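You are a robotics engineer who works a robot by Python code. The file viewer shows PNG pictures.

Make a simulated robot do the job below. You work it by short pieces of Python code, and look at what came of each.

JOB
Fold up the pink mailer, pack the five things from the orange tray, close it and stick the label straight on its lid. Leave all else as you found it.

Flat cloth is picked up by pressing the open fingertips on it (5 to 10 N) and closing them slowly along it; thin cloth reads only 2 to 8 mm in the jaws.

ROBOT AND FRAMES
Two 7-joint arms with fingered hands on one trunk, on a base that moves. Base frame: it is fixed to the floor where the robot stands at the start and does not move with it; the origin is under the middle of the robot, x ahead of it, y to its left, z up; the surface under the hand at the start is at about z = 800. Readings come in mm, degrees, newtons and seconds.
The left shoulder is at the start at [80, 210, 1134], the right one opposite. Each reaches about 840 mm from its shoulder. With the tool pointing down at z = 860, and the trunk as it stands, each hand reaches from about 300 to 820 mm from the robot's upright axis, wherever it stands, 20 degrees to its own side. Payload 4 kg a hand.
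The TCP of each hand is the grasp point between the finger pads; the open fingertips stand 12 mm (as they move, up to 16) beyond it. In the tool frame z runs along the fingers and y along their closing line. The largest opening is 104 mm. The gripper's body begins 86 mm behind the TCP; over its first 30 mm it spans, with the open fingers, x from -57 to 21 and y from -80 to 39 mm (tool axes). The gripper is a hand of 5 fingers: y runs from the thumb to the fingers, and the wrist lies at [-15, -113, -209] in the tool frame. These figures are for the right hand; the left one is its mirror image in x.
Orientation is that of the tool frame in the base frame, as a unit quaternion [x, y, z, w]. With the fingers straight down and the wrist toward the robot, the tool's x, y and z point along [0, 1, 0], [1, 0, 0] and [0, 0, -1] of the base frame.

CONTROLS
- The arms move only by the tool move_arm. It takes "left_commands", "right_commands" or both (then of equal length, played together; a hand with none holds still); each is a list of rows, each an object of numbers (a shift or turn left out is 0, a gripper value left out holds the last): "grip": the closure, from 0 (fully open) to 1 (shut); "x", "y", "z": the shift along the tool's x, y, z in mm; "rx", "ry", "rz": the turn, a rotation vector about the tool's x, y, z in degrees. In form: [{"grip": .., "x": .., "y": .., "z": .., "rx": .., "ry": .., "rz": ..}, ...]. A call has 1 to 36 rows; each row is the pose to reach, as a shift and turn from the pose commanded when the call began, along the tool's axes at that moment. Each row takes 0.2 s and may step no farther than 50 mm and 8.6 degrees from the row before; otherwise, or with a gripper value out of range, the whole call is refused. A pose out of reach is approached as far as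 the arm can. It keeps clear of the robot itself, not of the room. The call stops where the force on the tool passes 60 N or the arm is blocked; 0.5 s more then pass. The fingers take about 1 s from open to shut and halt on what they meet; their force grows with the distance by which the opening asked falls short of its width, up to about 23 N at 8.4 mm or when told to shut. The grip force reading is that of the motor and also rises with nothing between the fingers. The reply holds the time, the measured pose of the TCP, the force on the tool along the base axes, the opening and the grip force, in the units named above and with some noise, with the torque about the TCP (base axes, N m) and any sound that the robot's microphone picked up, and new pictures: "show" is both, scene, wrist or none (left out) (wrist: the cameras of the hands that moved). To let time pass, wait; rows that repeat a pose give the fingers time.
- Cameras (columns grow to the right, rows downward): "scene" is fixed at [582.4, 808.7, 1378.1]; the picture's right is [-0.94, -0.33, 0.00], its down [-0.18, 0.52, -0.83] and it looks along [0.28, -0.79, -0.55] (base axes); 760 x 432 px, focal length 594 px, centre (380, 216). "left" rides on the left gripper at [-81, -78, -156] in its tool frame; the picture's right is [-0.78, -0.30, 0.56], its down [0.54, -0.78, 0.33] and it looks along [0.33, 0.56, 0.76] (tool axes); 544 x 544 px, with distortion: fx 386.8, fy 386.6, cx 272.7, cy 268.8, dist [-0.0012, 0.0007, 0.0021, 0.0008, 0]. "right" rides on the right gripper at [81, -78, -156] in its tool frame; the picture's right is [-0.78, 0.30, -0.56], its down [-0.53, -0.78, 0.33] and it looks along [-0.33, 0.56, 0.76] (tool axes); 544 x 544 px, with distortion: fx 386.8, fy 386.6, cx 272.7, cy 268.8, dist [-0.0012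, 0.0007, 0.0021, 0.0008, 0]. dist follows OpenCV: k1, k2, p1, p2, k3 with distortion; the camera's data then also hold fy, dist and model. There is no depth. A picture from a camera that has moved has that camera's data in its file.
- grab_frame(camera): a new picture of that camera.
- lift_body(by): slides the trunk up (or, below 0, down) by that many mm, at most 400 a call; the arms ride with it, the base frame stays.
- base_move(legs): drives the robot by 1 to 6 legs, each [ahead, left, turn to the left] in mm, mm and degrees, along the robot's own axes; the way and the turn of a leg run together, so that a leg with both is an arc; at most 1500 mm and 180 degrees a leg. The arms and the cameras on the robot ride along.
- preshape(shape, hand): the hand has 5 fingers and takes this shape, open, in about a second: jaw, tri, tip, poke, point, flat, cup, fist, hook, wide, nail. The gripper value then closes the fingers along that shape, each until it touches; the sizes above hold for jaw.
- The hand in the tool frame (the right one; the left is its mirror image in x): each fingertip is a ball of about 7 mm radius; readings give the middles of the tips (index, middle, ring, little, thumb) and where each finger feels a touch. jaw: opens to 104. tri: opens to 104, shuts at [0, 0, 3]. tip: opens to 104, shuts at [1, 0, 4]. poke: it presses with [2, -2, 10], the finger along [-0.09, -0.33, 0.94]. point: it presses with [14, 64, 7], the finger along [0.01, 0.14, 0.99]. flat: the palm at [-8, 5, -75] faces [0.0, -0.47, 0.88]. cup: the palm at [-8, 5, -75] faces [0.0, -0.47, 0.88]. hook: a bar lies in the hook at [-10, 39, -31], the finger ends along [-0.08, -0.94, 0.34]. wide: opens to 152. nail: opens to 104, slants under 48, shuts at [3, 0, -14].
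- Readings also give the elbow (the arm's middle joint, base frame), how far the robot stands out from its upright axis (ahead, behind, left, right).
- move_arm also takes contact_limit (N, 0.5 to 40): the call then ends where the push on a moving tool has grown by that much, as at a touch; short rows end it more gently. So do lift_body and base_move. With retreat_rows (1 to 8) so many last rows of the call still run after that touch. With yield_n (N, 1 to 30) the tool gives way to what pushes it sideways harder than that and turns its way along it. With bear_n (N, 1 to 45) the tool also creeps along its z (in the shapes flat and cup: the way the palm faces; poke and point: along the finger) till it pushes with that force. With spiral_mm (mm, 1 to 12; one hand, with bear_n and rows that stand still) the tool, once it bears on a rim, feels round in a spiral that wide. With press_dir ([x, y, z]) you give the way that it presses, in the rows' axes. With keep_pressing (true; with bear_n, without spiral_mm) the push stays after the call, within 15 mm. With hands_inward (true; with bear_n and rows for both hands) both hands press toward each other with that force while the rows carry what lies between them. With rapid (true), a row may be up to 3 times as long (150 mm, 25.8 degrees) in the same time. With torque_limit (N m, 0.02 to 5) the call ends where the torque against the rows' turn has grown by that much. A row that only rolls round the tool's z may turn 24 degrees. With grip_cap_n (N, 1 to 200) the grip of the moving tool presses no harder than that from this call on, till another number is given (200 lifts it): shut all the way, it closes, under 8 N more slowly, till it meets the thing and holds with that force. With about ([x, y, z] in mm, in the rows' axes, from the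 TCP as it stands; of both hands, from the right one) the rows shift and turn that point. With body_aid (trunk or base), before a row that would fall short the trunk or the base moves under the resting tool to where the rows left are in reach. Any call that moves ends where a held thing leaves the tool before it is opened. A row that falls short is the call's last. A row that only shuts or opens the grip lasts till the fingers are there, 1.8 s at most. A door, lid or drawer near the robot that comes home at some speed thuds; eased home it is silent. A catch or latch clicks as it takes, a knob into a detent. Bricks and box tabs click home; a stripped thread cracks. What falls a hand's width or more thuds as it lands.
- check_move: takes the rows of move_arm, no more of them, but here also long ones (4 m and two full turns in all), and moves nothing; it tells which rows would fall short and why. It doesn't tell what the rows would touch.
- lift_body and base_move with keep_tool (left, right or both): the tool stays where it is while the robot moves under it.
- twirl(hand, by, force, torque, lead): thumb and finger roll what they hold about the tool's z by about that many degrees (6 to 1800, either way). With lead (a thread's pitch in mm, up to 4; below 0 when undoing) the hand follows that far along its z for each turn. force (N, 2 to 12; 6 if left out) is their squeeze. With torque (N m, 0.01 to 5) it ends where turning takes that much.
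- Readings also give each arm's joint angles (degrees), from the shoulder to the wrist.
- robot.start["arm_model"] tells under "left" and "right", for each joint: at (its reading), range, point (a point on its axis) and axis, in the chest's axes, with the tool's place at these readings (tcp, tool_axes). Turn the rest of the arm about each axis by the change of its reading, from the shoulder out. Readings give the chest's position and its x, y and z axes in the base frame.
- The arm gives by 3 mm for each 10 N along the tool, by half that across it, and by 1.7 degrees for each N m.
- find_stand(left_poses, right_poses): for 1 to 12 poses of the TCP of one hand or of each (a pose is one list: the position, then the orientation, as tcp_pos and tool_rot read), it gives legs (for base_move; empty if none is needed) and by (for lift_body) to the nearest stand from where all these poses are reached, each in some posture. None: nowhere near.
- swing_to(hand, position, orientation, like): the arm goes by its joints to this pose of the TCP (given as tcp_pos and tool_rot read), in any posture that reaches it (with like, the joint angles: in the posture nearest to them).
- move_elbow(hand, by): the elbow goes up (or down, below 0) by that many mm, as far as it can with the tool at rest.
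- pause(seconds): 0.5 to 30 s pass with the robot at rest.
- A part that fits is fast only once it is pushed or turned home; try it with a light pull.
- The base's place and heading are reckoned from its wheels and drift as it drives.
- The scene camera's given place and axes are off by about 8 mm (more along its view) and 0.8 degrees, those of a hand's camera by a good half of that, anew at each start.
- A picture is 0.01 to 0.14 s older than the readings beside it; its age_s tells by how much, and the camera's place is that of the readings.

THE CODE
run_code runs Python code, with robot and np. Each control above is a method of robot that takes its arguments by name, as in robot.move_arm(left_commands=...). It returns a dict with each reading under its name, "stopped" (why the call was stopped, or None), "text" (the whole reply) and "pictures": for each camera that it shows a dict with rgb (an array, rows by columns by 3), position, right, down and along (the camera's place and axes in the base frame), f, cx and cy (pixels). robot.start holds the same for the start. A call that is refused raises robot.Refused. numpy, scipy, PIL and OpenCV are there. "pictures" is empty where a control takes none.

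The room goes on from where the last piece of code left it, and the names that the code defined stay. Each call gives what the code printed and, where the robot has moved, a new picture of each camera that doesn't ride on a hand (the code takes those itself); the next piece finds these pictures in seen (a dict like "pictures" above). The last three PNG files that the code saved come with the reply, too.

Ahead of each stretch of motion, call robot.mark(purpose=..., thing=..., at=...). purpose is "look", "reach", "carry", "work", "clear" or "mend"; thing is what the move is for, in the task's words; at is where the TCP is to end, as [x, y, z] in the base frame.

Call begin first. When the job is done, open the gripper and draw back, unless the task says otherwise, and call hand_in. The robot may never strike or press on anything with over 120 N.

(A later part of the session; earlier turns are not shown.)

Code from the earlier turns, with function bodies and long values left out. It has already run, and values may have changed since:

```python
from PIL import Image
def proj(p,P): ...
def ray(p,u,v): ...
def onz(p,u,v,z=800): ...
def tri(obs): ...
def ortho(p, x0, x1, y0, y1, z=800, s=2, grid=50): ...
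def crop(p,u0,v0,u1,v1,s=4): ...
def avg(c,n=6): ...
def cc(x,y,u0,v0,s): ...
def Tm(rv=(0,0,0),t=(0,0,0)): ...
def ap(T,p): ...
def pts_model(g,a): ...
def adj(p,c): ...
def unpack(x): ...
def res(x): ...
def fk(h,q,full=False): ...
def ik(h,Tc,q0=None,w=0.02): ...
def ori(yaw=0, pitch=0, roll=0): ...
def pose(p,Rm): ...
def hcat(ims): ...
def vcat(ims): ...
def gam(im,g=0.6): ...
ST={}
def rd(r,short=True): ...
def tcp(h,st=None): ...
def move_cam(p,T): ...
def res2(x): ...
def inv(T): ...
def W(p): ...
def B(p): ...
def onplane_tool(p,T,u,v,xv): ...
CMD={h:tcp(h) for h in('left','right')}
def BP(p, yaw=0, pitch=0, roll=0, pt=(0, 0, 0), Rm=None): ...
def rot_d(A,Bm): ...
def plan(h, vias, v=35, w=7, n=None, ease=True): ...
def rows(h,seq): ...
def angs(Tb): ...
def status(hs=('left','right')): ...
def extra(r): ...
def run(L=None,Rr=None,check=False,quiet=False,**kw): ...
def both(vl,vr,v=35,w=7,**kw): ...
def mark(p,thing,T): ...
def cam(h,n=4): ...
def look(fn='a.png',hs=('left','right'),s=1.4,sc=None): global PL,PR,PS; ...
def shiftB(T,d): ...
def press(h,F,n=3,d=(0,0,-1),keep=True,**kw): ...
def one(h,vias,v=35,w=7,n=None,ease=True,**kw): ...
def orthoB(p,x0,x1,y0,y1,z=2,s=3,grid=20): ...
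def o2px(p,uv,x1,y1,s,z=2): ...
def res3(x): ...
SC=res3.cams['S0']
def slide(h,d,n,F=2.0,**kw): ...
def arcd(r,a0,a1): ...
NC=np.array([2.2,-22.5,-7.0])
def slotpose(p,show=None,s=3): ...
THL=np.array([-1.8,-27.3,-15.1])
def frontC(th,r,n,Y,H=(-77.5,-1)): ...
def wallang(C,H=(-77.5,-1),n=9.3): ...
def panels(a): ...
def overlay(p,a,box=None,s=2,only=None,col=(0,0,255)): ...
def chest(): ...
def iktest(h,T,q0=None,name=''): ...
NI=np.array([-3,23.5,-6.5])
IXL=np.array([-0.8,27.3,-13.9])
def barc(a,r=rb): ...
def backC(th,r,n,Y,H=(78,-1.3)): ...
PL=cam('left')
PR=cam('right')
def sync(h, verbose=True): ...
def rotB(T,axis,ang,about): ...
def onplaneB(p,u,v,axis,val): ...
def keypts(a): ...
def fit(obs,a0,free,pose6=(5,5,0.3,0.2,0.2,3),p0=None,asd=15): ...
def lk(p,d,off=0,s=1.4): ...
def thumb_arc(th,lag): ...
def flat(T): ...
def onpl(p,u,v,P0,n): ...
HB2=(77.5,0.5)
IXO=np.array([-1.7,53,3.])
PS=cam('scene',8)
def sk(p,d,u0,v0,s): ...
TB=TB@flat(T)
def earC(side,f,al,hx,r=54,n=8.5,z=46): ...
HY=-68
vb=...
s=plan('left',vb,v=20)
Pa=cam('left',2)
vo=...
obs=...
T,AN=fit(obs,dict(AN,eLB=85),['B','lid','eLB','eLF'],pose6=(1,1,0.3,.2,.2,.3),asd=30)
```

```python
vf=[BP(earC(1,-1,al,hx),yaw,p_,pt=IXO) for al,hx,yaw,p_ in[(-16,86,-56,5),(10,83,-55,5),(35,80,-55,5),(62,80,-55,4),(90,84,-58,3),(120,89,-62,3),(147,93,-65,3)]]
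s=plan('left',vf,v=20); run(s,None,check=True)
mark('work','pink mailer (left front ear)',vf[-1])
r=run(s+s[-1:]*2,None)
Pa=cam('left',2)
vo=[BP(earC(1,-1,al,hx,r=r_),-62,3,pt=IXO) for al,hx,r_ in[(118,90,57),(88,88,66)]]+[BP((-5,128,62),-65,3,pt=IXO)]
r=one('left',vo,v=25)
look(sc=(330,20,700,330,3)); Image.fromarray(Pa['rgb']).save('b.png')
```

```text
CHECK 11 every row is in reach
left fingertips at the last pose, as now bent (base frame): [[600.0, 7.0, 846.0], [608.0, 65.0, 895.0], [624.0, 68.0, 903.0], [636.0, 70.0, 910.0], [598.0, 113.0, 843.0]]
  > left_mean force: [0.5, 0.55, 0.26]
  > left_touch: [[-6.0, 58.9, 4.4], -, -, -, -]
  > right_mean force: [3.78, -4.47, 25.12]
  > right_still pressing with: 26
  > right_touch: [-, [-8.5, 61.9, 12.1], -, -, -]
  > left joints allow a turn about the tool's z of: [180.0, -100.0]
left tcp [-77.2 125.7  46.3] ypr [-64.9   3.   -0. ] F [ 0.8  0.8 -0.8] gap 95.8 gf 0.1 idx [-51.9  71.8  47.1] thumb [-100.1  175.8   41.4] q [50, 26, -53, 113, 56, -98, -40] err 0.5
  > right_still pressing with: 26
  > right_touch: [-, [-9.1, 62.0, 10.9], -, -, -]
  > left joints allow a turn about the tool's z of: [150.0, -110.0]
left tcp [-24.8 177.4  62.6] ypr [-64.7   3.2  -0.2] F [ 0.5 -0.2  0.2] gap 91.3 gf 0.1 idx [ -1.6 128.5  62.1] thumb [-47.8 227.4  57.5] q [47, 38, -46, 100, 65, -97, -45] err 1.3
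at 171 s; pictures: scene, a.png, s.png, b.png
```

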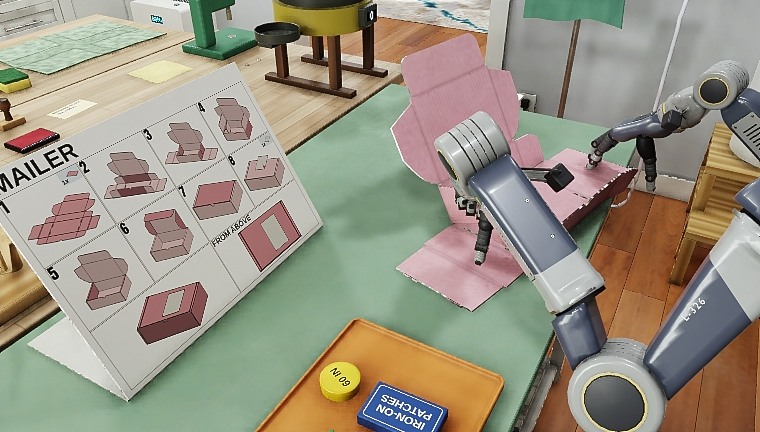

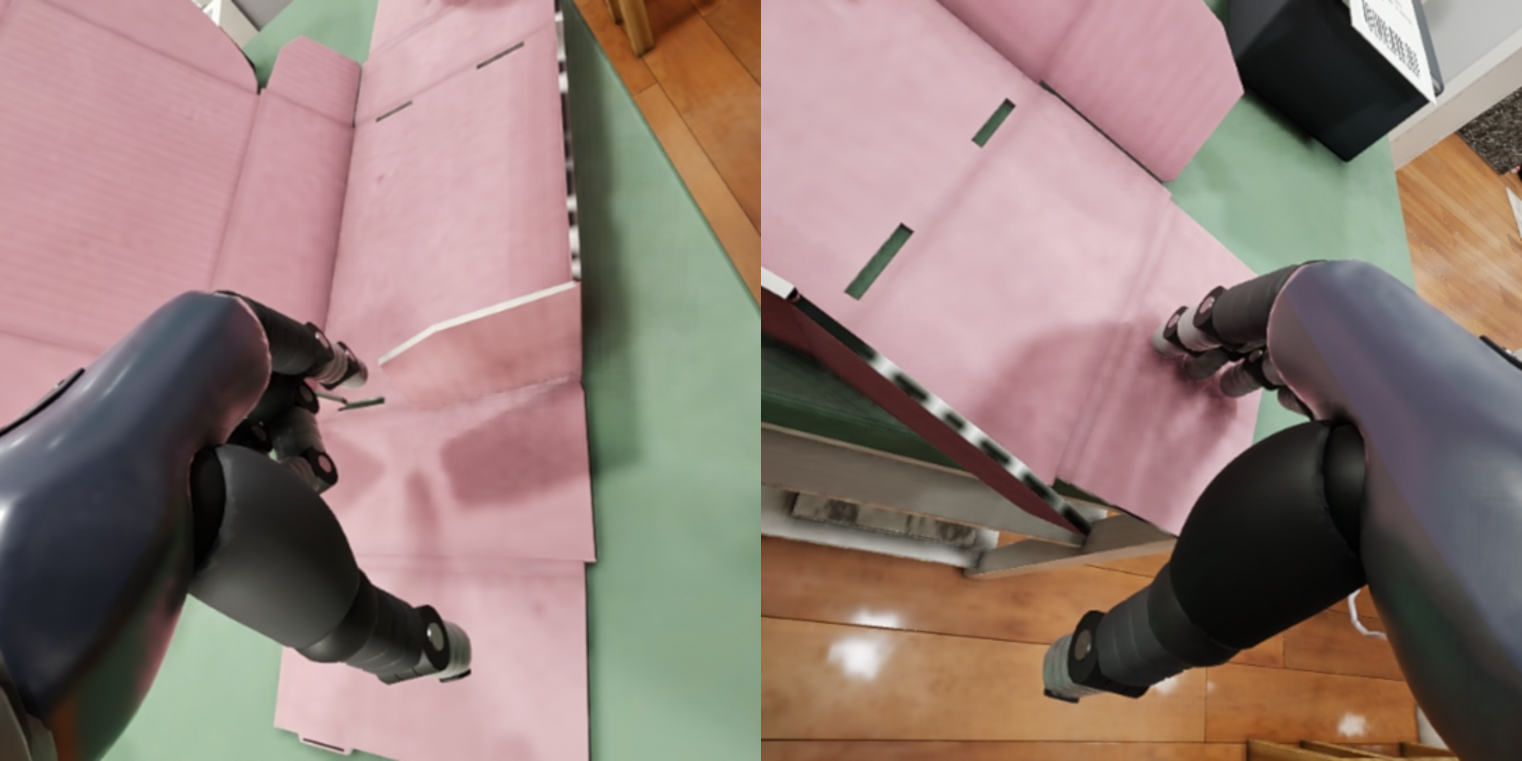

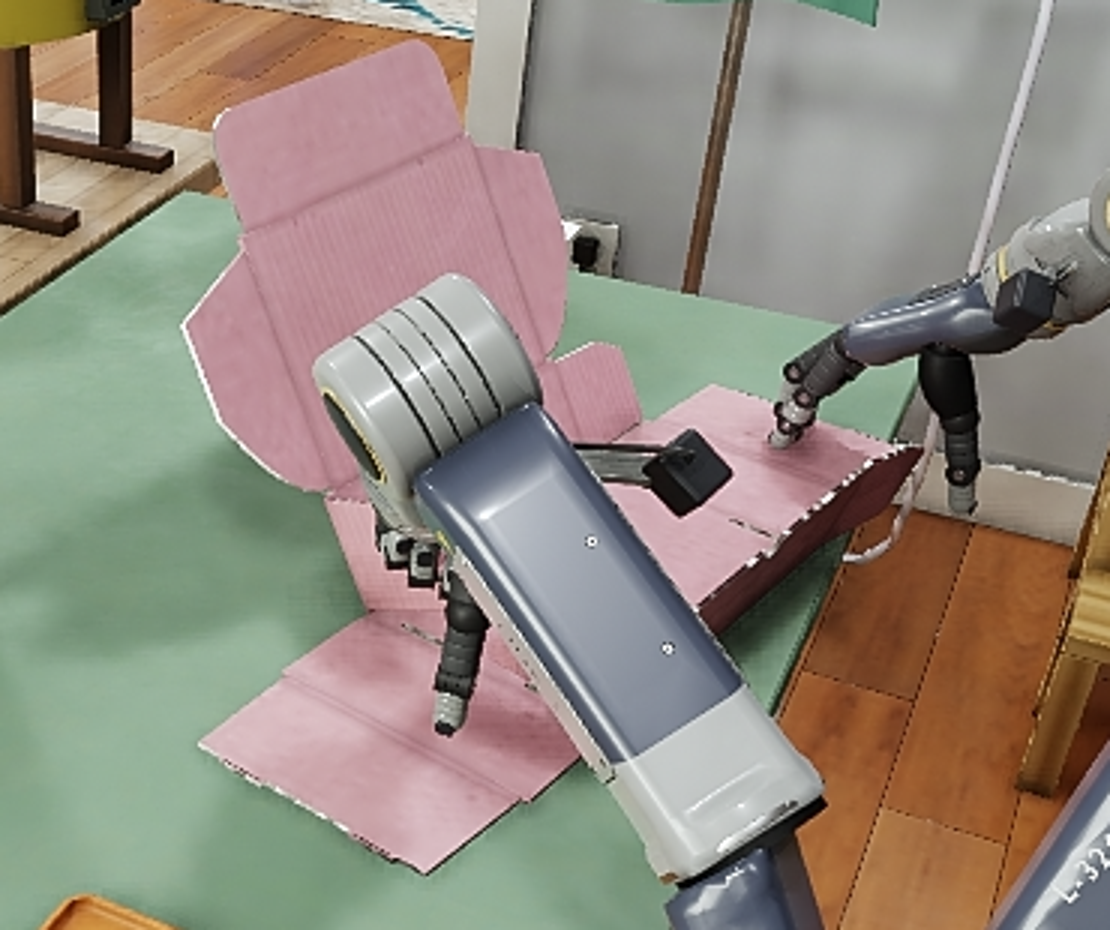

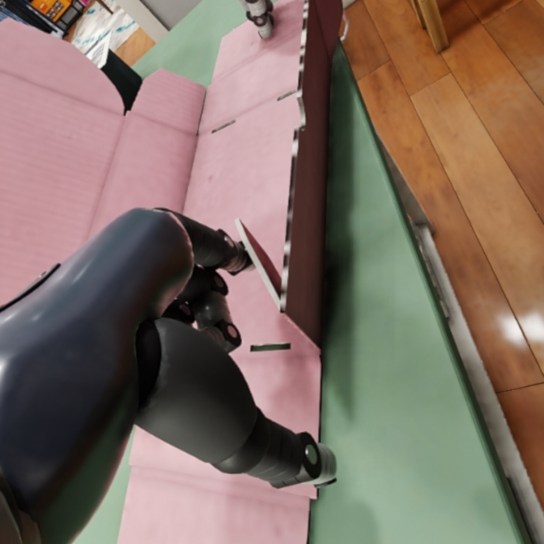

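```python
vl=[BP((30,175,105),-62,3,pt=IXO),BP((120,205,140),-60,3,pt=IXO),BP((176,190,140),-60,3,pt=IXO),BP((174,162,140),-60,3,pt=IXO)]
vl+=[BP(backC(th,166,12,161,HB2),-60,3,pt=IXO) for th in(68,80,90)]
vl2=[BP(backC(80,166,12,163,HB2),-60,3,pt=IXO),BP((130,185,158),-62,5,pt=IXO),(BP((60,280,110),-72,16,pt=THL),0.4),(BP((-45,287,45),-80,30,pt=THL),0.62)]
one('left',vl+vl2,check=True)
mark('work','pink mailer (back wall upright)',vl[-1])
r=one('left',vl,v=28)
mark('reach','pink mailer (left side wall)',vl2[-1][0])
r=one('left',vl2,v=32)
print('elbow',B(ST['left_elbow']))
look(sc=(250,20,700,432,2))
```

```text
CHECK 19 every row is in reach
left fingertips at the last pose, as now bent (base frame): [[676.0, 114.0, 871.0], [703.0, 185.0, 886.0], [720.0, 188.0, 892.0], [733.0, 189.0, 897.0], [699.0, 206.0, 818.0]]
  > left_touch: [[-12.2, 48.0, -35.4], -, -, -, -]
  > right_still pressing with: 26
  > right_touch: [-, [-9.2, 61.8, 11.2], -, -, -]
  > left joints allow a turn about the tool's z of: [80.0, -220.0]
left tcp [ 65.5 207.2 165.2] ypr [-60.   3.  -0.] F [-0.3  1.1 -0.4] gap 92.5 gf 0.1 idx [ 91.6 160.1 164.6] thumb [ 38.4 255.1 160.3] q [37, 62, -38, 79, 73, -97, -39] err 2.0
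  > right_still pressing with: 26
  > right_touch: [-, [-9.1, 62.0, 10.9], -, -, -]
  > left joints allow a turn about the tool's z of: [100.0, -150.0]
left tcp [-39.6 259.1  45. ] ypr [-79.8  30.    0.2] F [ 0.   1.  -0.2] gap 40.1 gf 0.0 idx [-39.4 244.   70. ] thumb [-46.5 289.2  44.3] q [57, 37, -37, 73, 92, -107, -83] err 3.2
elbow [-328.   347.8   86.6]
at 181 s; pictures: scene, a.png, s.png
```

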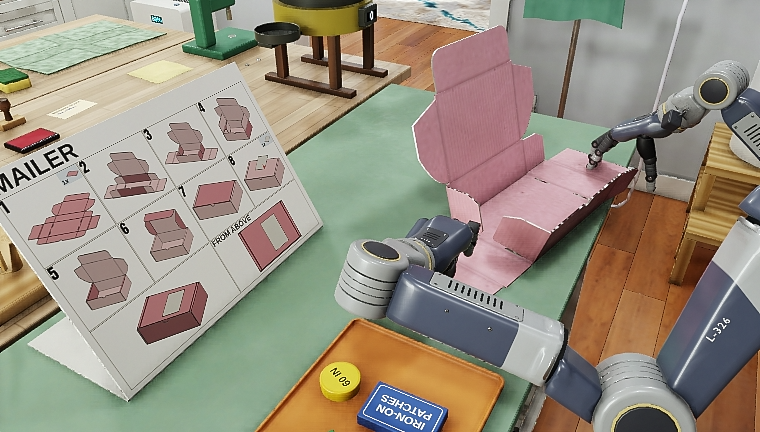

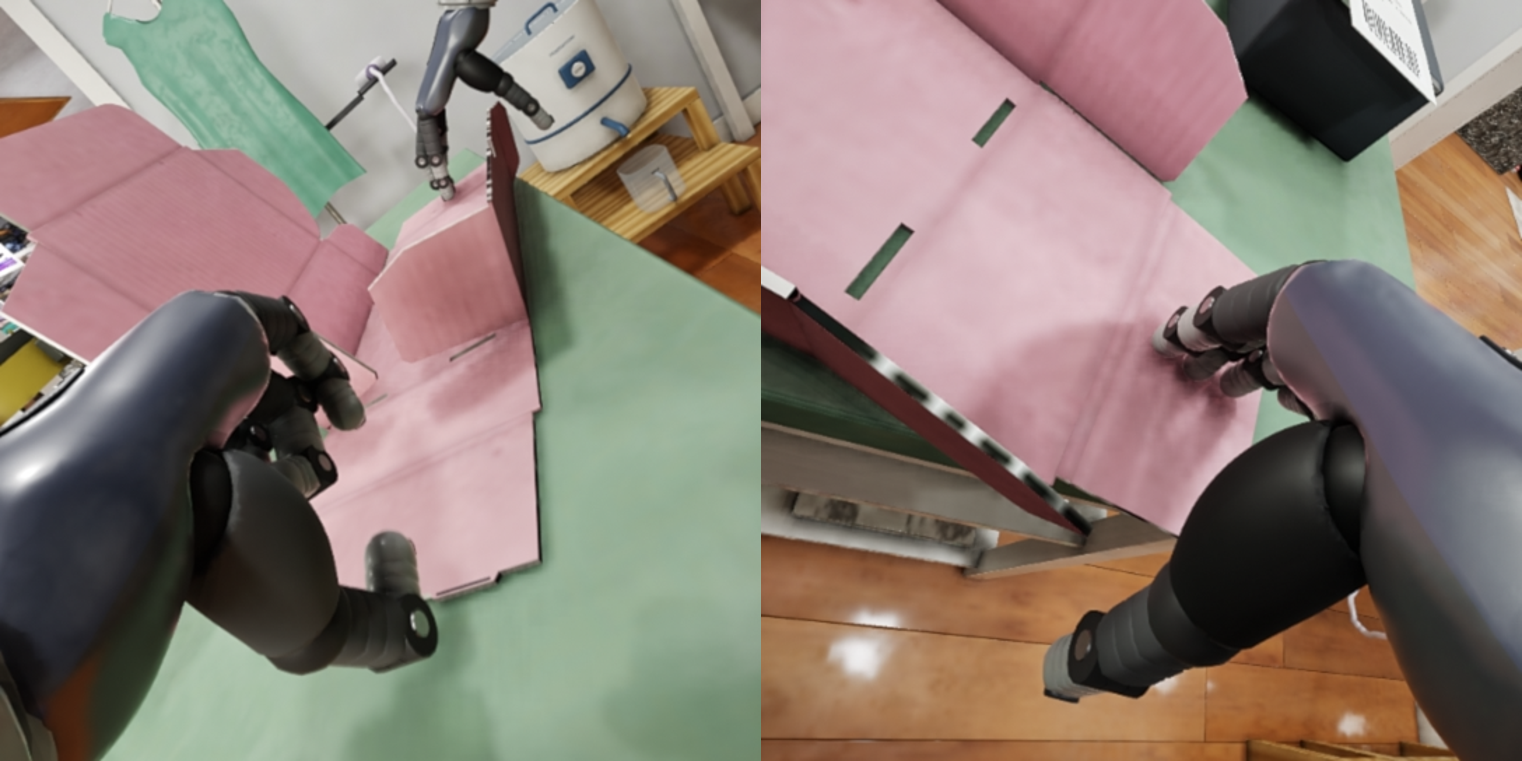

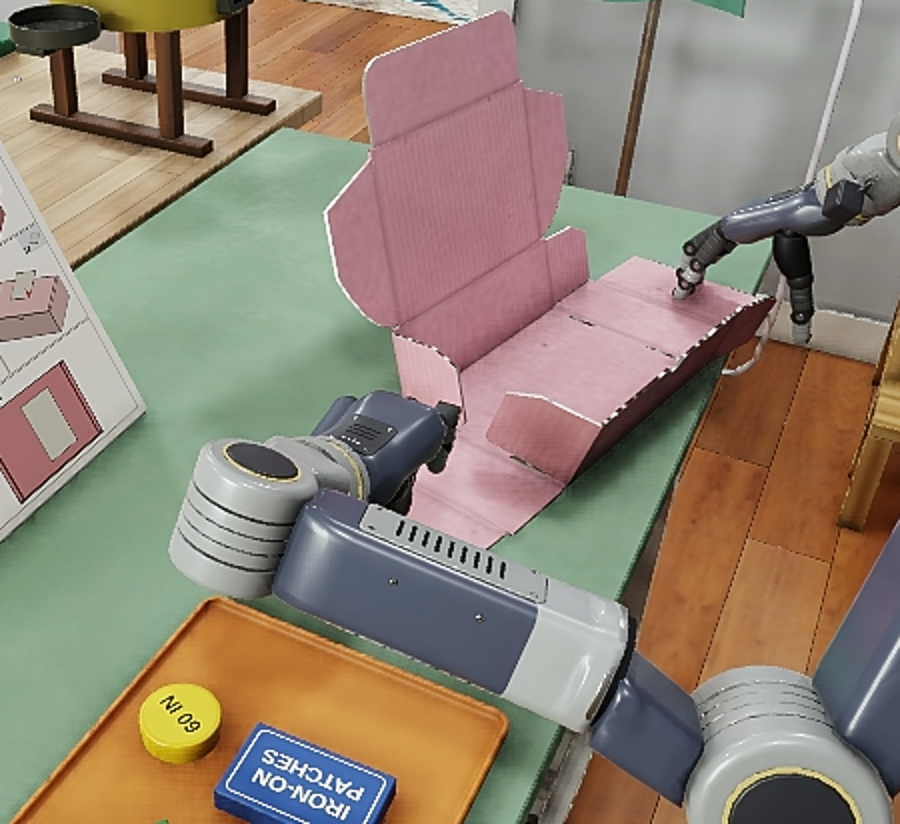

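```python
sync('right',False); sync('left',False)
vl=[BP((-43,287,19.5),-80,30,pt=THL)]
vr=[(BP((-76,-221,30),0,-1),0.0),(BP((-80,-130,42),2,4),0.1),(BP((-85,-38,46),4.5,9),0.5)]
both(vl,vr,check=True)
mark('reach','pink mailer (tilt it by the front wall)',vr[-1][0])
r=both(vl,vr,v=32)
T0=CMD['right'].copy()
r=run(None,[(T0,1.0)],grip_cap_n=8)
mark('work','pink mailer (tilt it by the front wall)',rotB(T0,(0,1,0),17,(78,0,0)))
vr=[rotB(rotB(T0,(0,1,0),a,(78,0,0)),(0,-1,0),a*0.45,B(rotB(T0,(0,1,0),a,(78,0,0))[:3,3])) for a in(8,17)]
r=one('right',vr,v=14,w=4)
look()
```

```text
CHECK 8 every row is in reach
left fingertips at the last pose, as now bent (base frame): [[684.0, 144.0, 848.0], [705.0, 184.0, 861.0], [722.0, 187.0, 867.0], [734.0, 188.0, 872.0], [696.0, 191.0, 821.0]]
right fingertips at the last pose, as now bent (base frame): [[583.0, -103.0, 854.0], [577.0, -119.0, 853.0], [572.0, -135.0, 857.0], [560.0, -147.0, 876.0], [470.0, -70.0, 838.0]]
  > left joints allow a turn about the tool's z of: [100.0, -160.0]
  > right joints allow a turn about the tool's z of: [190.0, -90.0]
left tcp [-36.2 258.   20. ] ypr [-79.7  30.    0.1] F [-1. -1.  0.] gap 40.8 gf 0.0 idx [-35.8 241.6  45.4] thumb [-43.1 289.   19.1] q [57, 36, -38, 70, 90, -106, -87] err 1.5
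right tcp [-86.5 -38.8  45.2] ypr [4.5 9.  0.1] F [-0.4 -0.1  1.2] gap 51.5 gf 0.2 idx [-54.3 -30.7  45.3] thumb [-119.5  -41.3   37.3] q [-58, 3, 15, 126, -29, -90, 30] err 1.9
  > left_mean force: [-0.05, -0.05, -0.03]
  > right_mean force: [-0.16, 0.19, -0.01]
  > right_touch: [[6.6, -2.8, 5.1], -, -, -, [0.4, -7.0, 1.3]]
  > right joints allow a turn about the tool's z of: [190.0, -90.0]
right tcp [-86.4 -38.8  45.2] ypr [4.5 9.  0.1] F [-1.1  0.1  0.1] gap 0.3 gf 7.8 idx [-84.5 -32.9  41.2] thumb [-100.2  -39.9   39.8] q [-58, 3, 15, 126, -29, -90, 30] err 1.8
  > left_touch: [[-4.5, 24.4, -5.3], -, -, -, -]
  > right_touch: [[6.3, -2.8, 3.5], [-10.1, -3.7, 2.0], [-27.4, -6.3, 0.3], -, [0.5, -6.1, 2.5]]
  > right joints allow a turn about the tool's z of: [180.0, -240.0]
right tcp [-64.9 -38.7  91. ] ypr [ 4.3 -0.5  0.7] F [ 0.1 -0.4  0.1] gap 1.0 gf 8.2 idx [-63.8 -33.2  86.8] thumb [-76.7 -39.4  87.6] q [-53, 24, 21, 122, -26, -108, 14] err 1.1
at 191 s; pictures: scene, a.png
```

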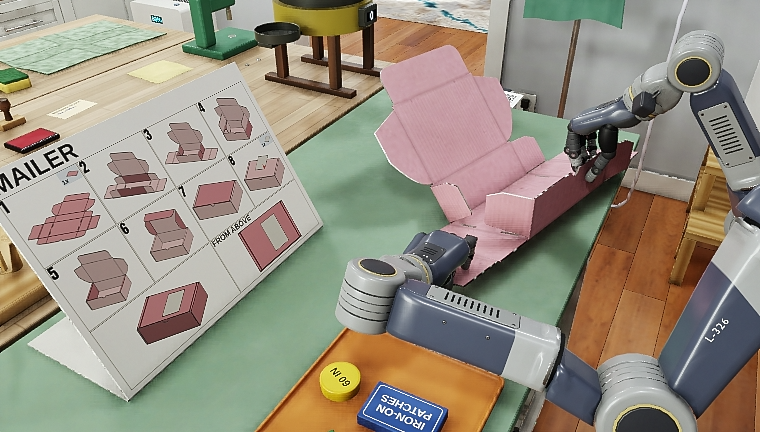

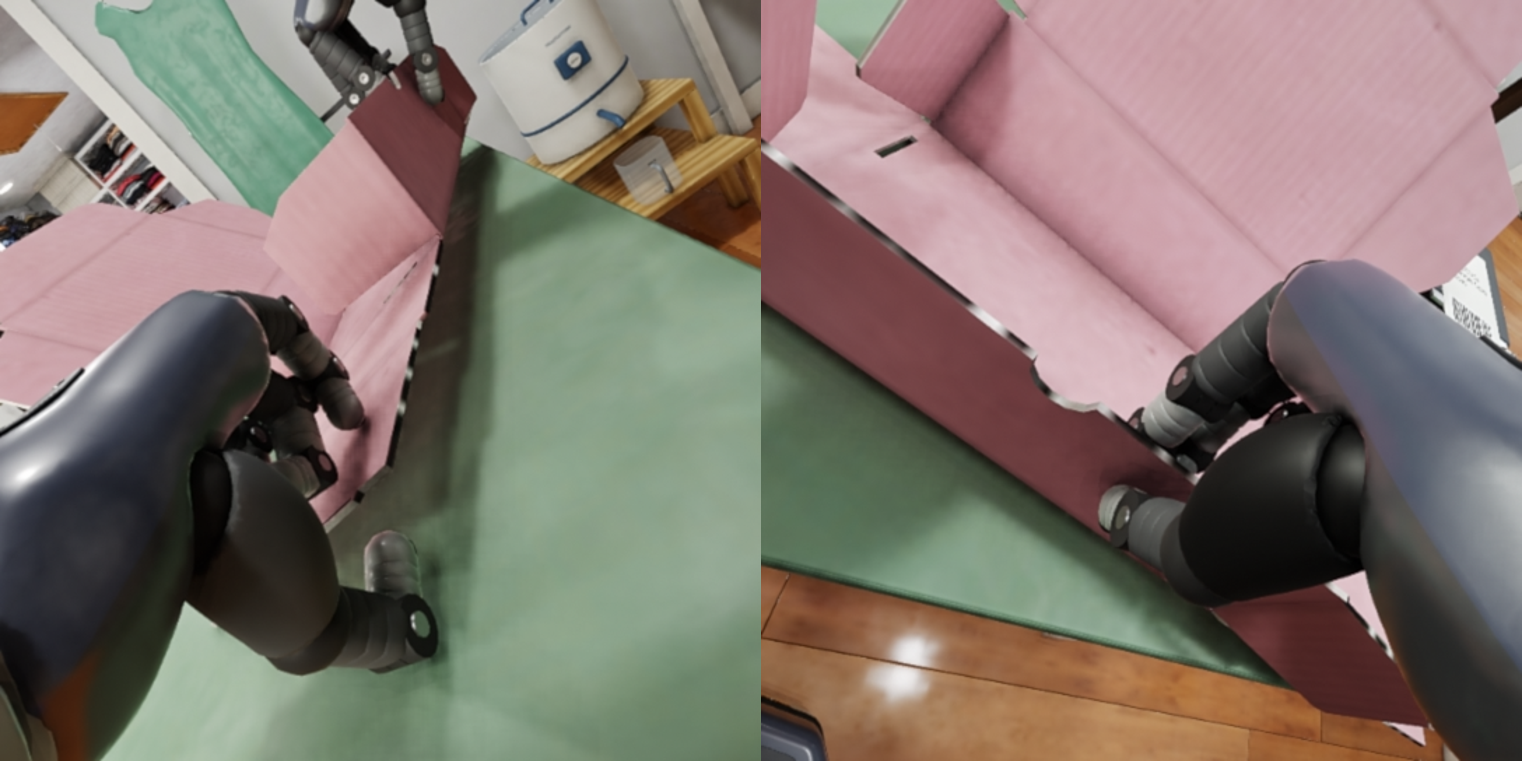

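```python
obs=lk(PL,{'innLF':(388,464),'baseLF':(441,237),'topLF':(349,117),'e1LF':(263,247)})+lk(PR,{'baseLB':(932,121),'s1LB':(914,139),'s0LB':(879,154),'lid0L':(1027,17),'nL':(1034,356),'nR':(1097,404)},761)+[(PS,'d1L',np.array([374,133.])),(PS,'lid0L',np.array([431,186.]))]
T,a=fit(obs,dict(AN,B=72,F=80,eLF=88,eLB=82),['B','F','eLF','Lo'],pose6=(20,20,20,5,10,10),p0=(4,0,23,0,17,0))
print(ap(T,panels(a)['Li']))
```

```text
pose [ 4.4  4.9 20.1  0.5 17.3 -1.4] angles {'B': 67.5, 'F': 72.5, 'eLF': 72.8, 'Lo': -0.7} res px [1.3 1.6 0.7 0.6 1.  2.1 1.  1.7 0.8 0.4 0.7 1.3]
[[-61.2 207.3  43.2]
 [-57.1 276.9  41.9]
 [ 79.  273.7  -0.4]
 [ 80.1 204.   -0.7]]
at 191 s; pictures: none, as the robot has not moved
```

```python
mark('reach','pink mailer (under the left side wall)',BP((-40,258,21),-80,30,pt=THL))
r=one('left',[BP((-40,258,21),-80,30,pt=THL)],v=14,quiet=True)
mark('work','pink mailer (hold it down by the front wall)',T0)
vr=[rotB(rotB(T0,(0,1,0),a,(78,0,0)),(0,-1,0),a*0.45,B(rotB(T0,(0,1,0),a,(78,0,0))[:3,3])) for a in(8,0)]
r=one('right',vr,v=14,w=4,grip_cap_n=14)
r=press('right',13,n=3)
status(['left']); look()
```

```text
> left_touch: [-, -, -, -, [-2.7, -22.3, -19.5]]
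  > right_touch: [[8.4, -4.6, 4.3], [-10.1, -6.7, 3.1], [-25.9, -8.8, 0.3], -, [1.4, -7.3, 1.7]]
  > right joints allow a turn about the tool's z of: [190.0, -90.0]
right tcp [-83.6 -38.3  46.8] ypr [4.5 8.7 0. ] F [ 0.8 -0.1  1.7] gap 0.0 gf 14.1 idx [-83.  -30.2  44.7] thumb [-96.7 -39.3  41.3] q [-60, 3, 18, 126, -29, -91, 30] err 1.6
  > left_mean force: [-0.05, 0.05, -0.77]
  > left_touch: [-, -, -, -, [-1.5, -23.3, -20.3]]
  > right_mean force: [-1.49, 0.65, 8.89]
  > right_still pressing with: 13
  > right_touch: [[8.3, -3.9, 4.3], [-10.5, -6.0, 2.6], [-25.7, -7.5, -0.4], -, [0.2, -8.2, 1.9]]
  > right joints allow a turn about the tool's z of: [190.0, -90.0]
right tcp [-84.9 -38.2  44.5] ypr [4.4 9.1 0.4] F [-2.  -0.6 12.5] gap 0.0 gf 13.7 idx [-85.3 -29.6  41.1] thumb [-98.  -39.2  38.9] q [-60, 2, 17, 126, -28, -90, 31] err 0.0
left tcp [-32.7 228.   21.2] ypr [-79.9  30.1   0.2] F [-0.5  0.3 -0.5] gap 40.7 gf 0.0 idx [-31.6 212.1  46.4] thumb [-39.2 259.2  20.5] q [55, 33, -38, 74, 89, -104, -84] err 0.6
at 195 s; pictures: scene, a.png
```

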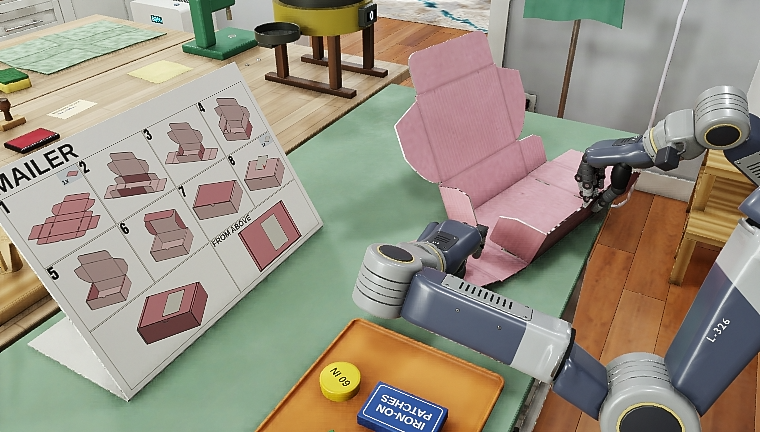

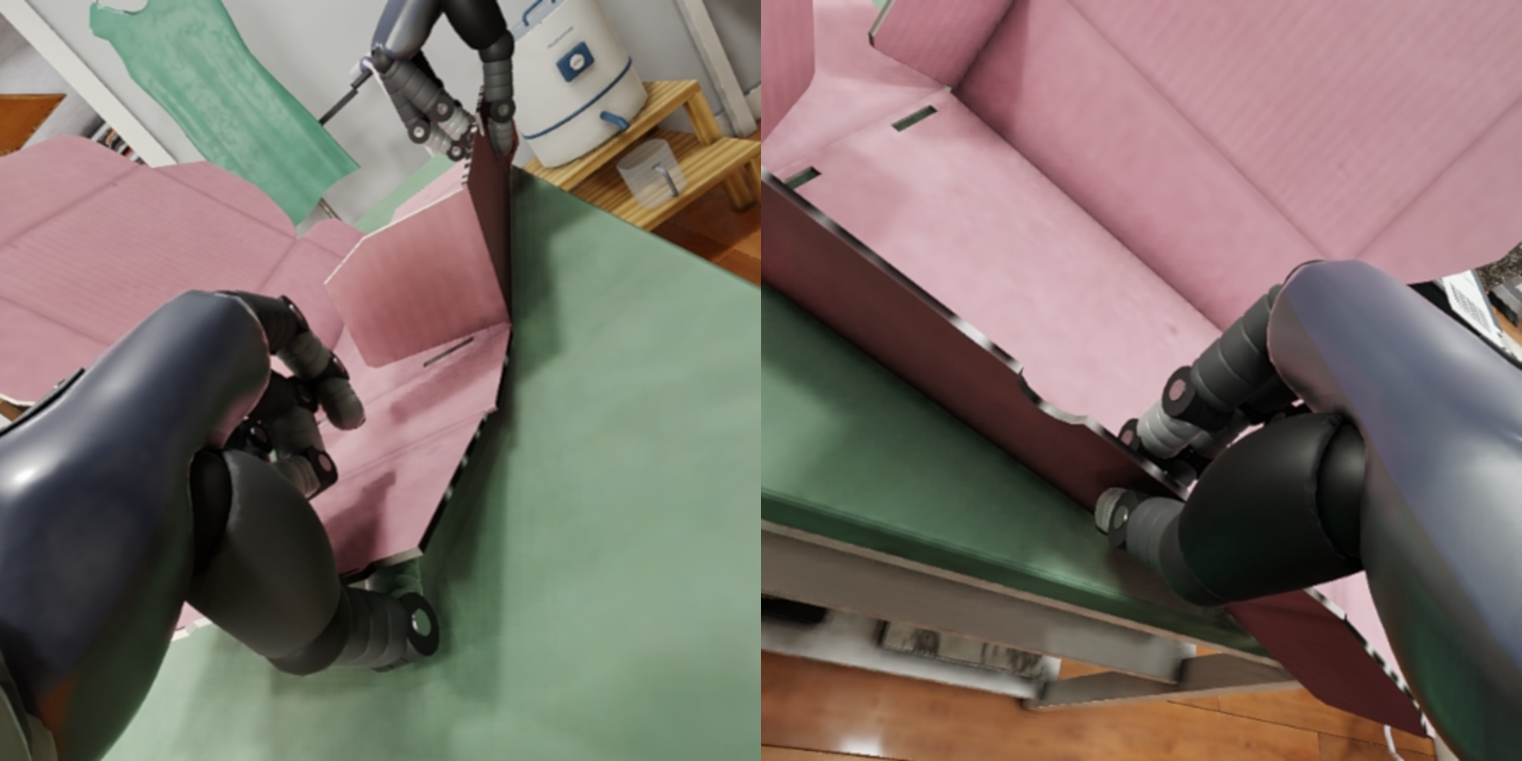

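```python
print(AN)
print(THL,IXL,IXO,NC,NI)
look('a.png')
```

```text
{'F': 80.0, 'B': 60.8, 'lid': 0.2, 'eLB': 82.4, 'eRB': 0.1, 'eRF': -8.4, 'dL': 0.4, 'dR': -0.6, 'eLF': -8.4}
[ -1.8 -27.3 -15.1] [ -0.8  27.3 -13.9] [-1.7 53.   3. ] [  2.2 -22.5  -7. ] [-3.  23.5 -6.5]
at 195 s; pictures: a.png
```

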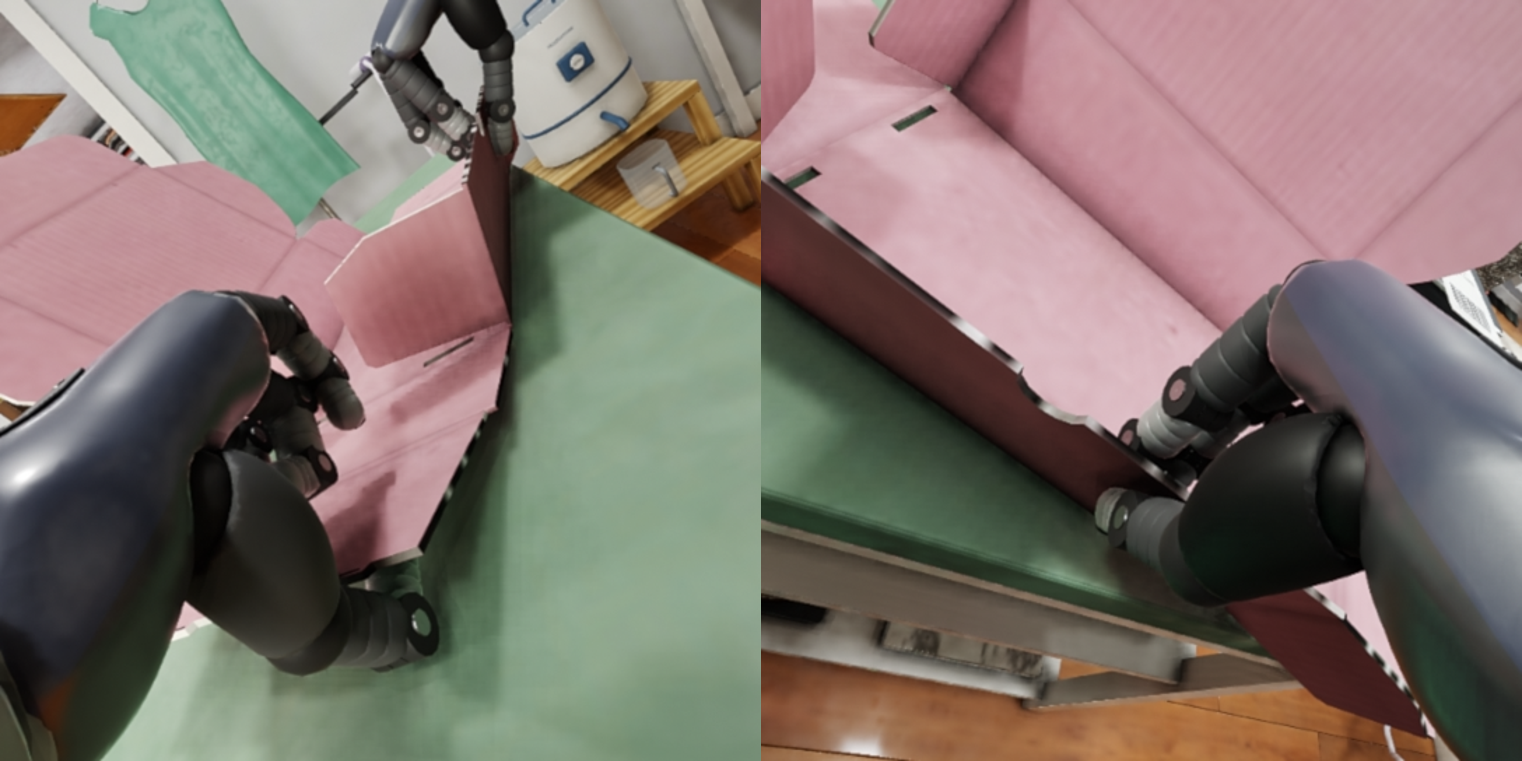

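```python
status()
crop(PS,0,0,760,432,2).save('s.png')
```

```text
left tcp [-32.7 228.   21.2] ypr [-79.9  30.1   0.2] F [-0.5  0.3 -0.5] gap 40.7 gf 0.0 idx [-31.6 212.1  46.4] thumb [-39.2 259.2  20.5] q [55, 33, -38, 74, 89, -104, -84] err 0.6
right tcp [-84.9 -38.2  44.5] ypr [4.4 9.1 0.4] F [-2.  -0.6 12.5] gap 0.0 gf 13.7 idx [-85.3 -29.6  41.1] thumb [-98.  -39.2  38.9] q [-60, 2, 17, 126, -28, -90, 31] err 0.0
at 195 s; pictures: s.png
```

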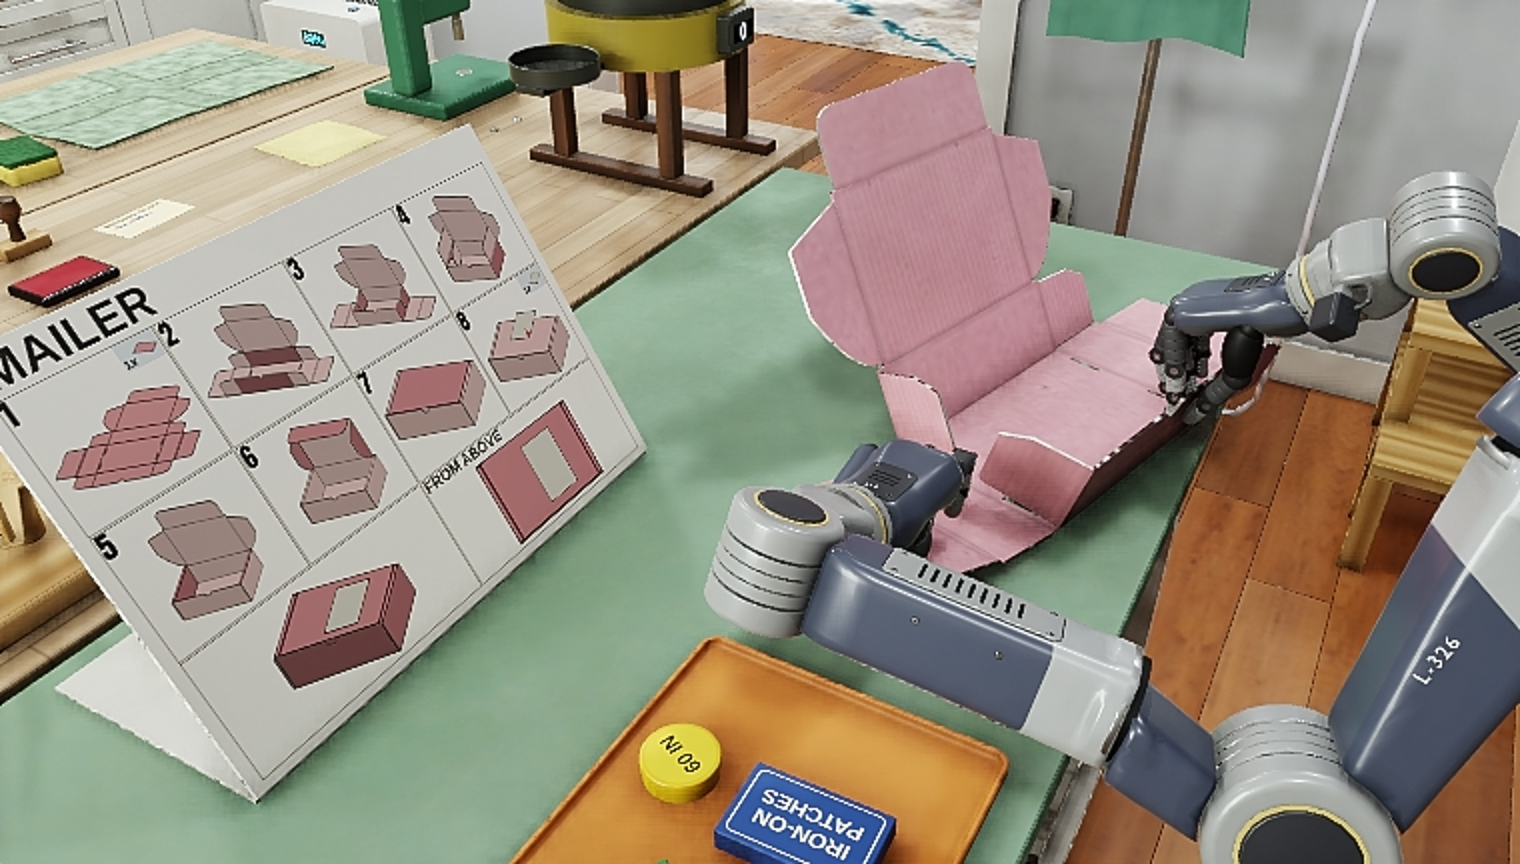

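```python
obs=lk(PR,dict(s0LB=(895,127),s1LB=(935,109),s0LF=(817,173),baseLB=(948,90),nL=(1021,370)),761)+lk(PL,dict(s0LF=(425,365),s1LF=(472,339),baseLF=(509,325),e0LF=(467,189),e2LF=(364,237),e1LF=(326,282)))
obs+=sk(PS,dict(d1L=(790,255),lid1L=(833,196),lid1R=(990,127),lid0L=(884,366),e0LF=(1094,469),e2LF=(1002,433),baseLF=(1057,527),innLF=(950,575)),0,0,2)
a0=dict(AN); a0.update(eLF=80,B=67,Lo=11)
T_,a_=fit(obs,a0,['F','B','lid','eLF','dL','Lo'],pose6=(5,5,1,0.5,0.5,3))
TB=TB@flat(T_); AN=a_
hcat([overlay(PL,AN,s=1),overlay(PR,AN,s=1)]).resize((1632,816)).save('a.png'); overlay(PS,AN,(380,20,700,320),4).save('s.png'); status()
```

```text
pose [-0.5  5.5 -0.6 -0.3 -0.  -1.4] angles {'F': 72.7, 'B': 67.5, 'lid': -2.8, 'eLF': 78.8, 'dL': 1.3, 'Lo': 17.0} res px [ 1.5  1.1  1.1  2.   0.9  1.9  0.7  1.5  2.4  1.1  0.4  0.2  0.8  0.8  0.6  1.7 16.8  2.2  6.1]
left tcp [-37.6 221.7  21.2] ypr [-78.5  30.1   0.2] F [-0.5  0.3 -0.5] gap 40.7 gf 0.0 idx [-36.2 205.9  46.4] thumb [-44.9 252.7  20.5] q [55, 33, -38, 74, 89, -104, -84] err 0.6
right tcp [-83.4 -45.7  44.5] ypr [5.8 9.1 0.4] F [-2.  -0.6 12.5] gap 0.0 gf 13.7 idx [-84.  -37.1  41.1] thumb [-96.4 -47.   38.9] q [-60, 2, 17, 126, -28, -90, 31] err 0.0
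at 195 s; pictures: a.png, s.png
```

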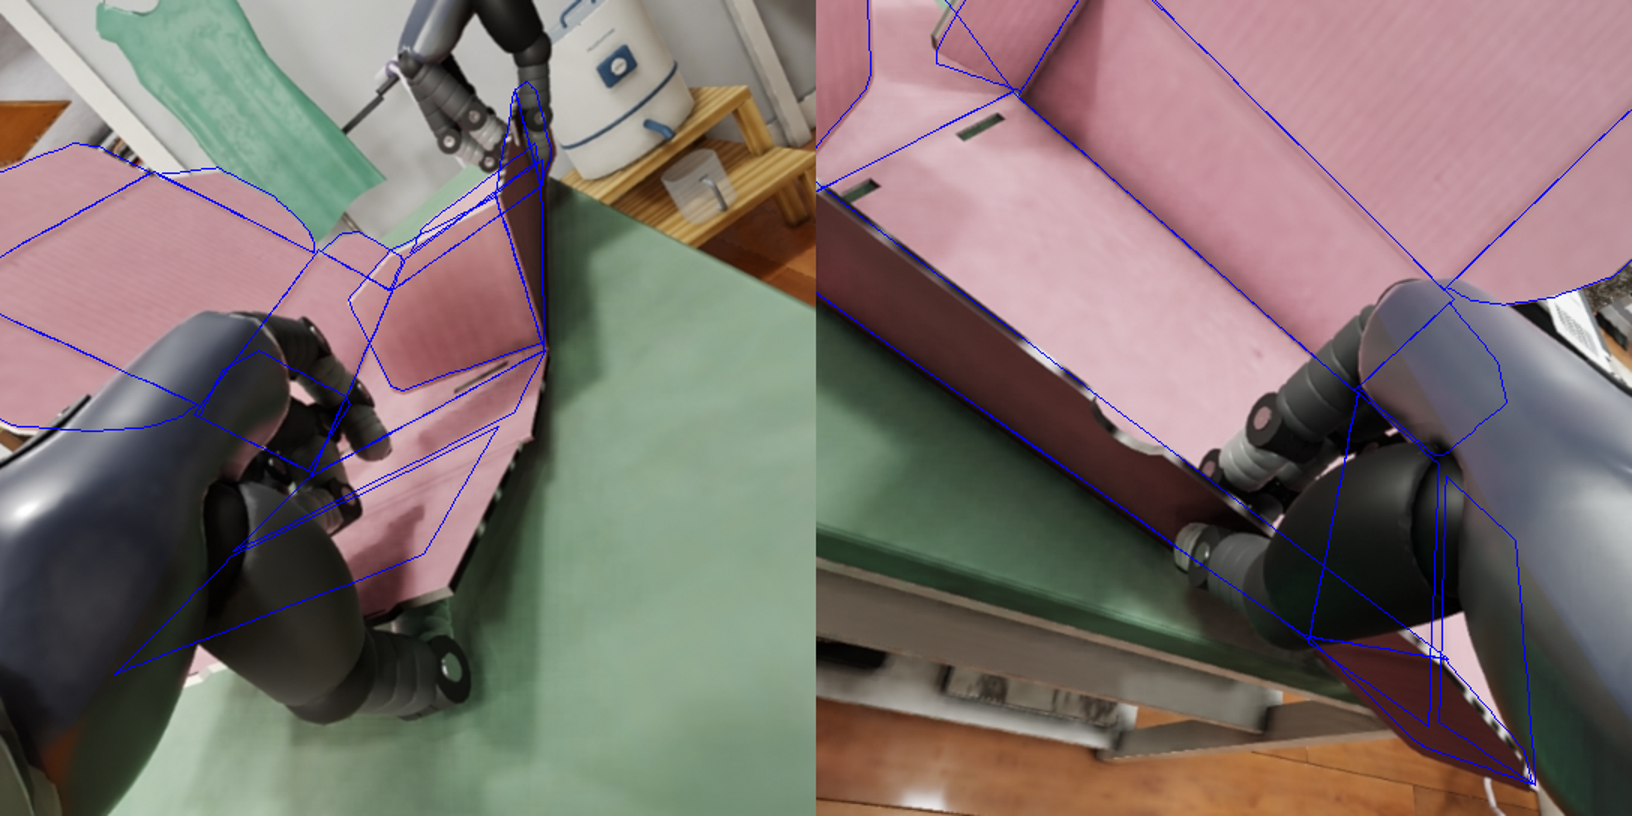

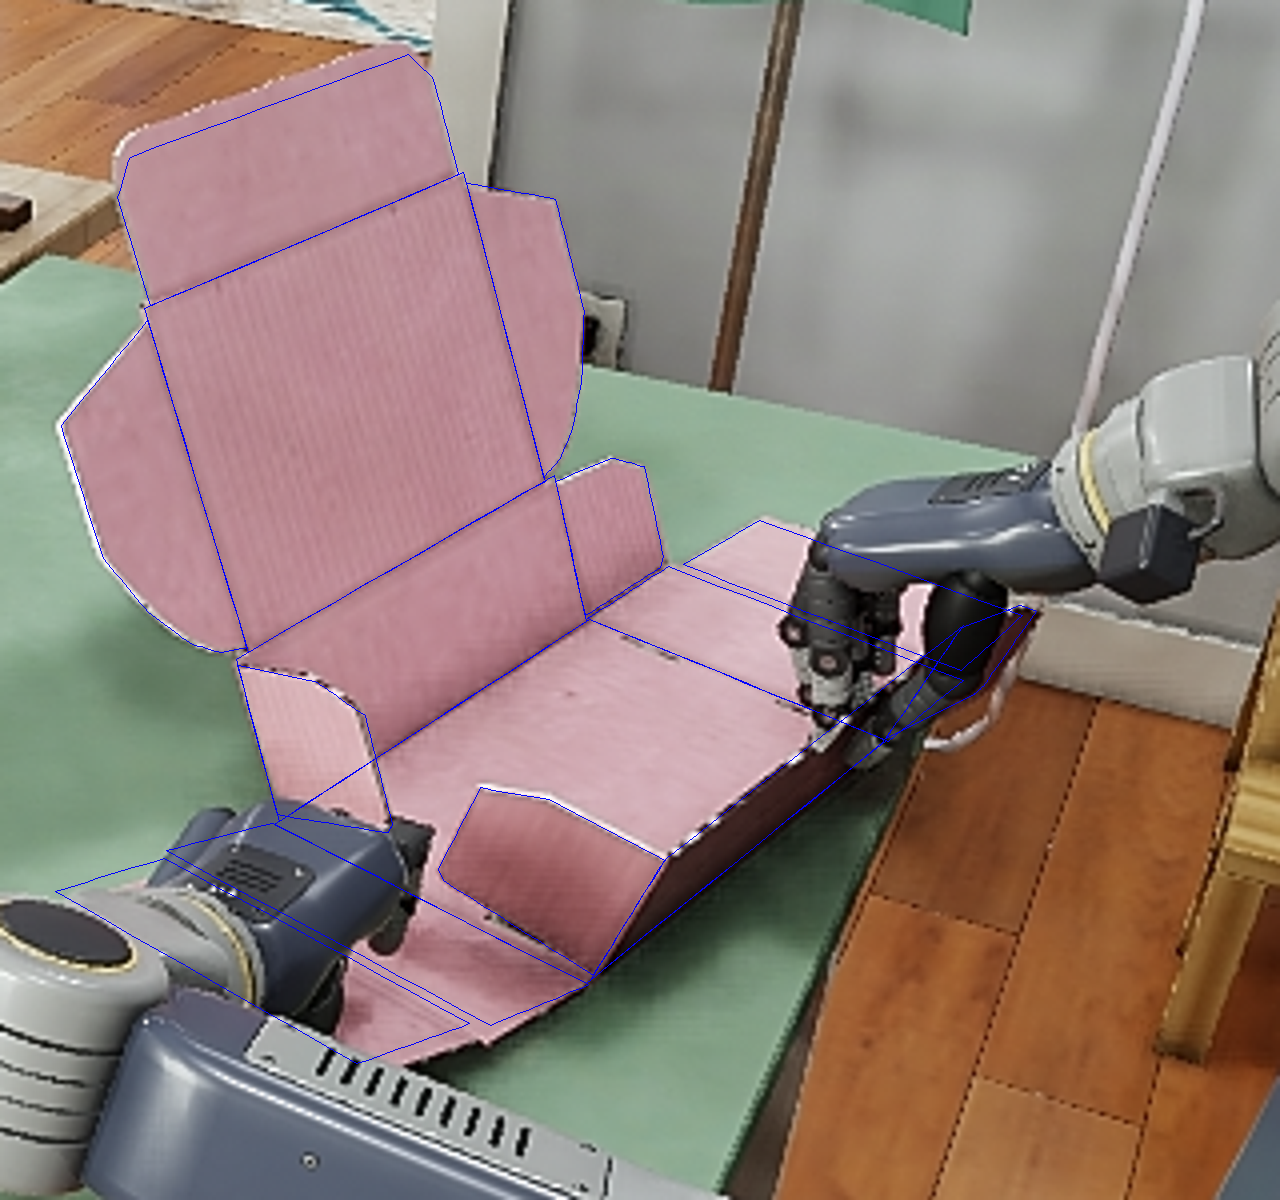

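```python
AN['Lo']=11.
def sideC(al,phi,s,n=8.2,X=0,side=1,share=0.5):
    # centre of a tip on the outer face of the side flap; al: outer wall angle, phi: total fold of the two strip creases, s: along inner panel
    u=lambda a:np.array([np.cos(np.radians(a)),np.sin(np.radians(a))]); 
    p=np.array([121,1.2])+72.8*u(al)+7*u(al+phi*share)+s*u(al+phi)+n*u(al+phi-90)
    return (X,side*p[0],p[1])
print(sideC(11.8,0,53))
vi=[(25,0,52,-36,-79,30),(45,0,51,-24,-80,29),(65,0,50,-14,-80,27),(90,0,49,-8,-80,25),(90,30,48,-5,-80,24),(90,60,47,-5,-80,24),(90,90,46,-5,-80,24)]
q=None
for al,ph,s,X,yw,pt in vi:
    T=BP(sideC(al,ph,s,X=X),yw,pt,0,THL); q=iktest('left',T,q,str((al,ph))+str(np.round(sideC(al,ph,s,X=X))))
for c,yw,pt in[((-8,165,112),-90,25),((-8,62,83),-90,15),((-8,70,40),-90,0)]:
    q=iktest('left',BP(c,yw,pt,0,(0,59,3)),q,str(c))
q=iktest('left',BP((-8,118,30),-90,0),q)
q=iktest('left',BP((-8,118,30),-90,10),q)
print(ST['left_fingertips'])
```

```text
(0, np.float64(252.67045685265444), np.float64(20.330363096743937))
(25, 0)[-36. 244.  49.] [  52.   37.  -38.   74.   92. -103.  -80.] err 0.0 elbow [-326.  330.   83.] wrist [-52. 416. 175.]
(45, 0)[-24. 219.  88.] [  49.   41.  -38.   78.   94. -100.  -72.] err 0.0 elbow [-307.  338.   95.] wrist [-37. 389. 216.]
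(65, 0)[-14. 183. 115.] [ 44.  43. -40.  83.  93. -96. -65.] err 0.0 elbow [-289.  338.  104.] wrist [-26. 349. 249.]
(90, 0)[ -8. 129. 130.] [ 39.  45. -42.  87.  90. -91. -57.] err 0.0 elbow [-270.  329.  109.] wrist [-19. 290. 270.]
(90, 30)[ -5. 102. 126.] [ 36.  45. -43.  88.  88. -87. -55.] err 0.0 elbow [-263.  322.  109.] wrist [-16. 260. 269.]
(90, 60)[ -5.  81. 111.] [ 34.  43. -45.  88.  86. -84. -55.] err 0.0 elbow [-265.  313.  102.] wrist [-16. 239. 253.]
(90, 90)[-5. 70. 87.] [ 33.  40. -47.  87.  84. -82. -57.] err 0.0 elbow [-273.  306.   94.] wrist [-16. 228. 229.]
(-8, 165, 112) [  46.   51.  -41.   65.   97. -108.  -81.] err 0.0 elbow [-273.  364.  133.] wrist [  7. 411. 231.]
(-8, 62, 83) [ 38.  47. -48.  79.  87. -96. -68.] err 0.0 elbow [-262.  337.  119.] wrist [  7. 283. 243.]
(-8, 70, 40) [ 37.  50. -54.  82.  77. -96. -63.] err 0.0 elbow [-250.  342.  132.] wrist [  7. 242. 252.]
 [ 36.  49. -56.  81.  76. -94. -63.] err 0.0 elbow [-251.  337.  127.] wrist [  7. 231. 239.]
 [ 38.  46. -53.  79.  82. -93. -70.] err 0.0 elbow [-267.  335.  114.] wrist [  7. 266. 216.]
[[-1.7, 26.3, -13.9], [9.7, -3.9, -46.2], [25.2, -7.3, -55.7], [36.6, -8.3, -62.0], [-1.0, -27.9, -15.4]]
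at 195 s; pictures: none, as the robot has not moved
```

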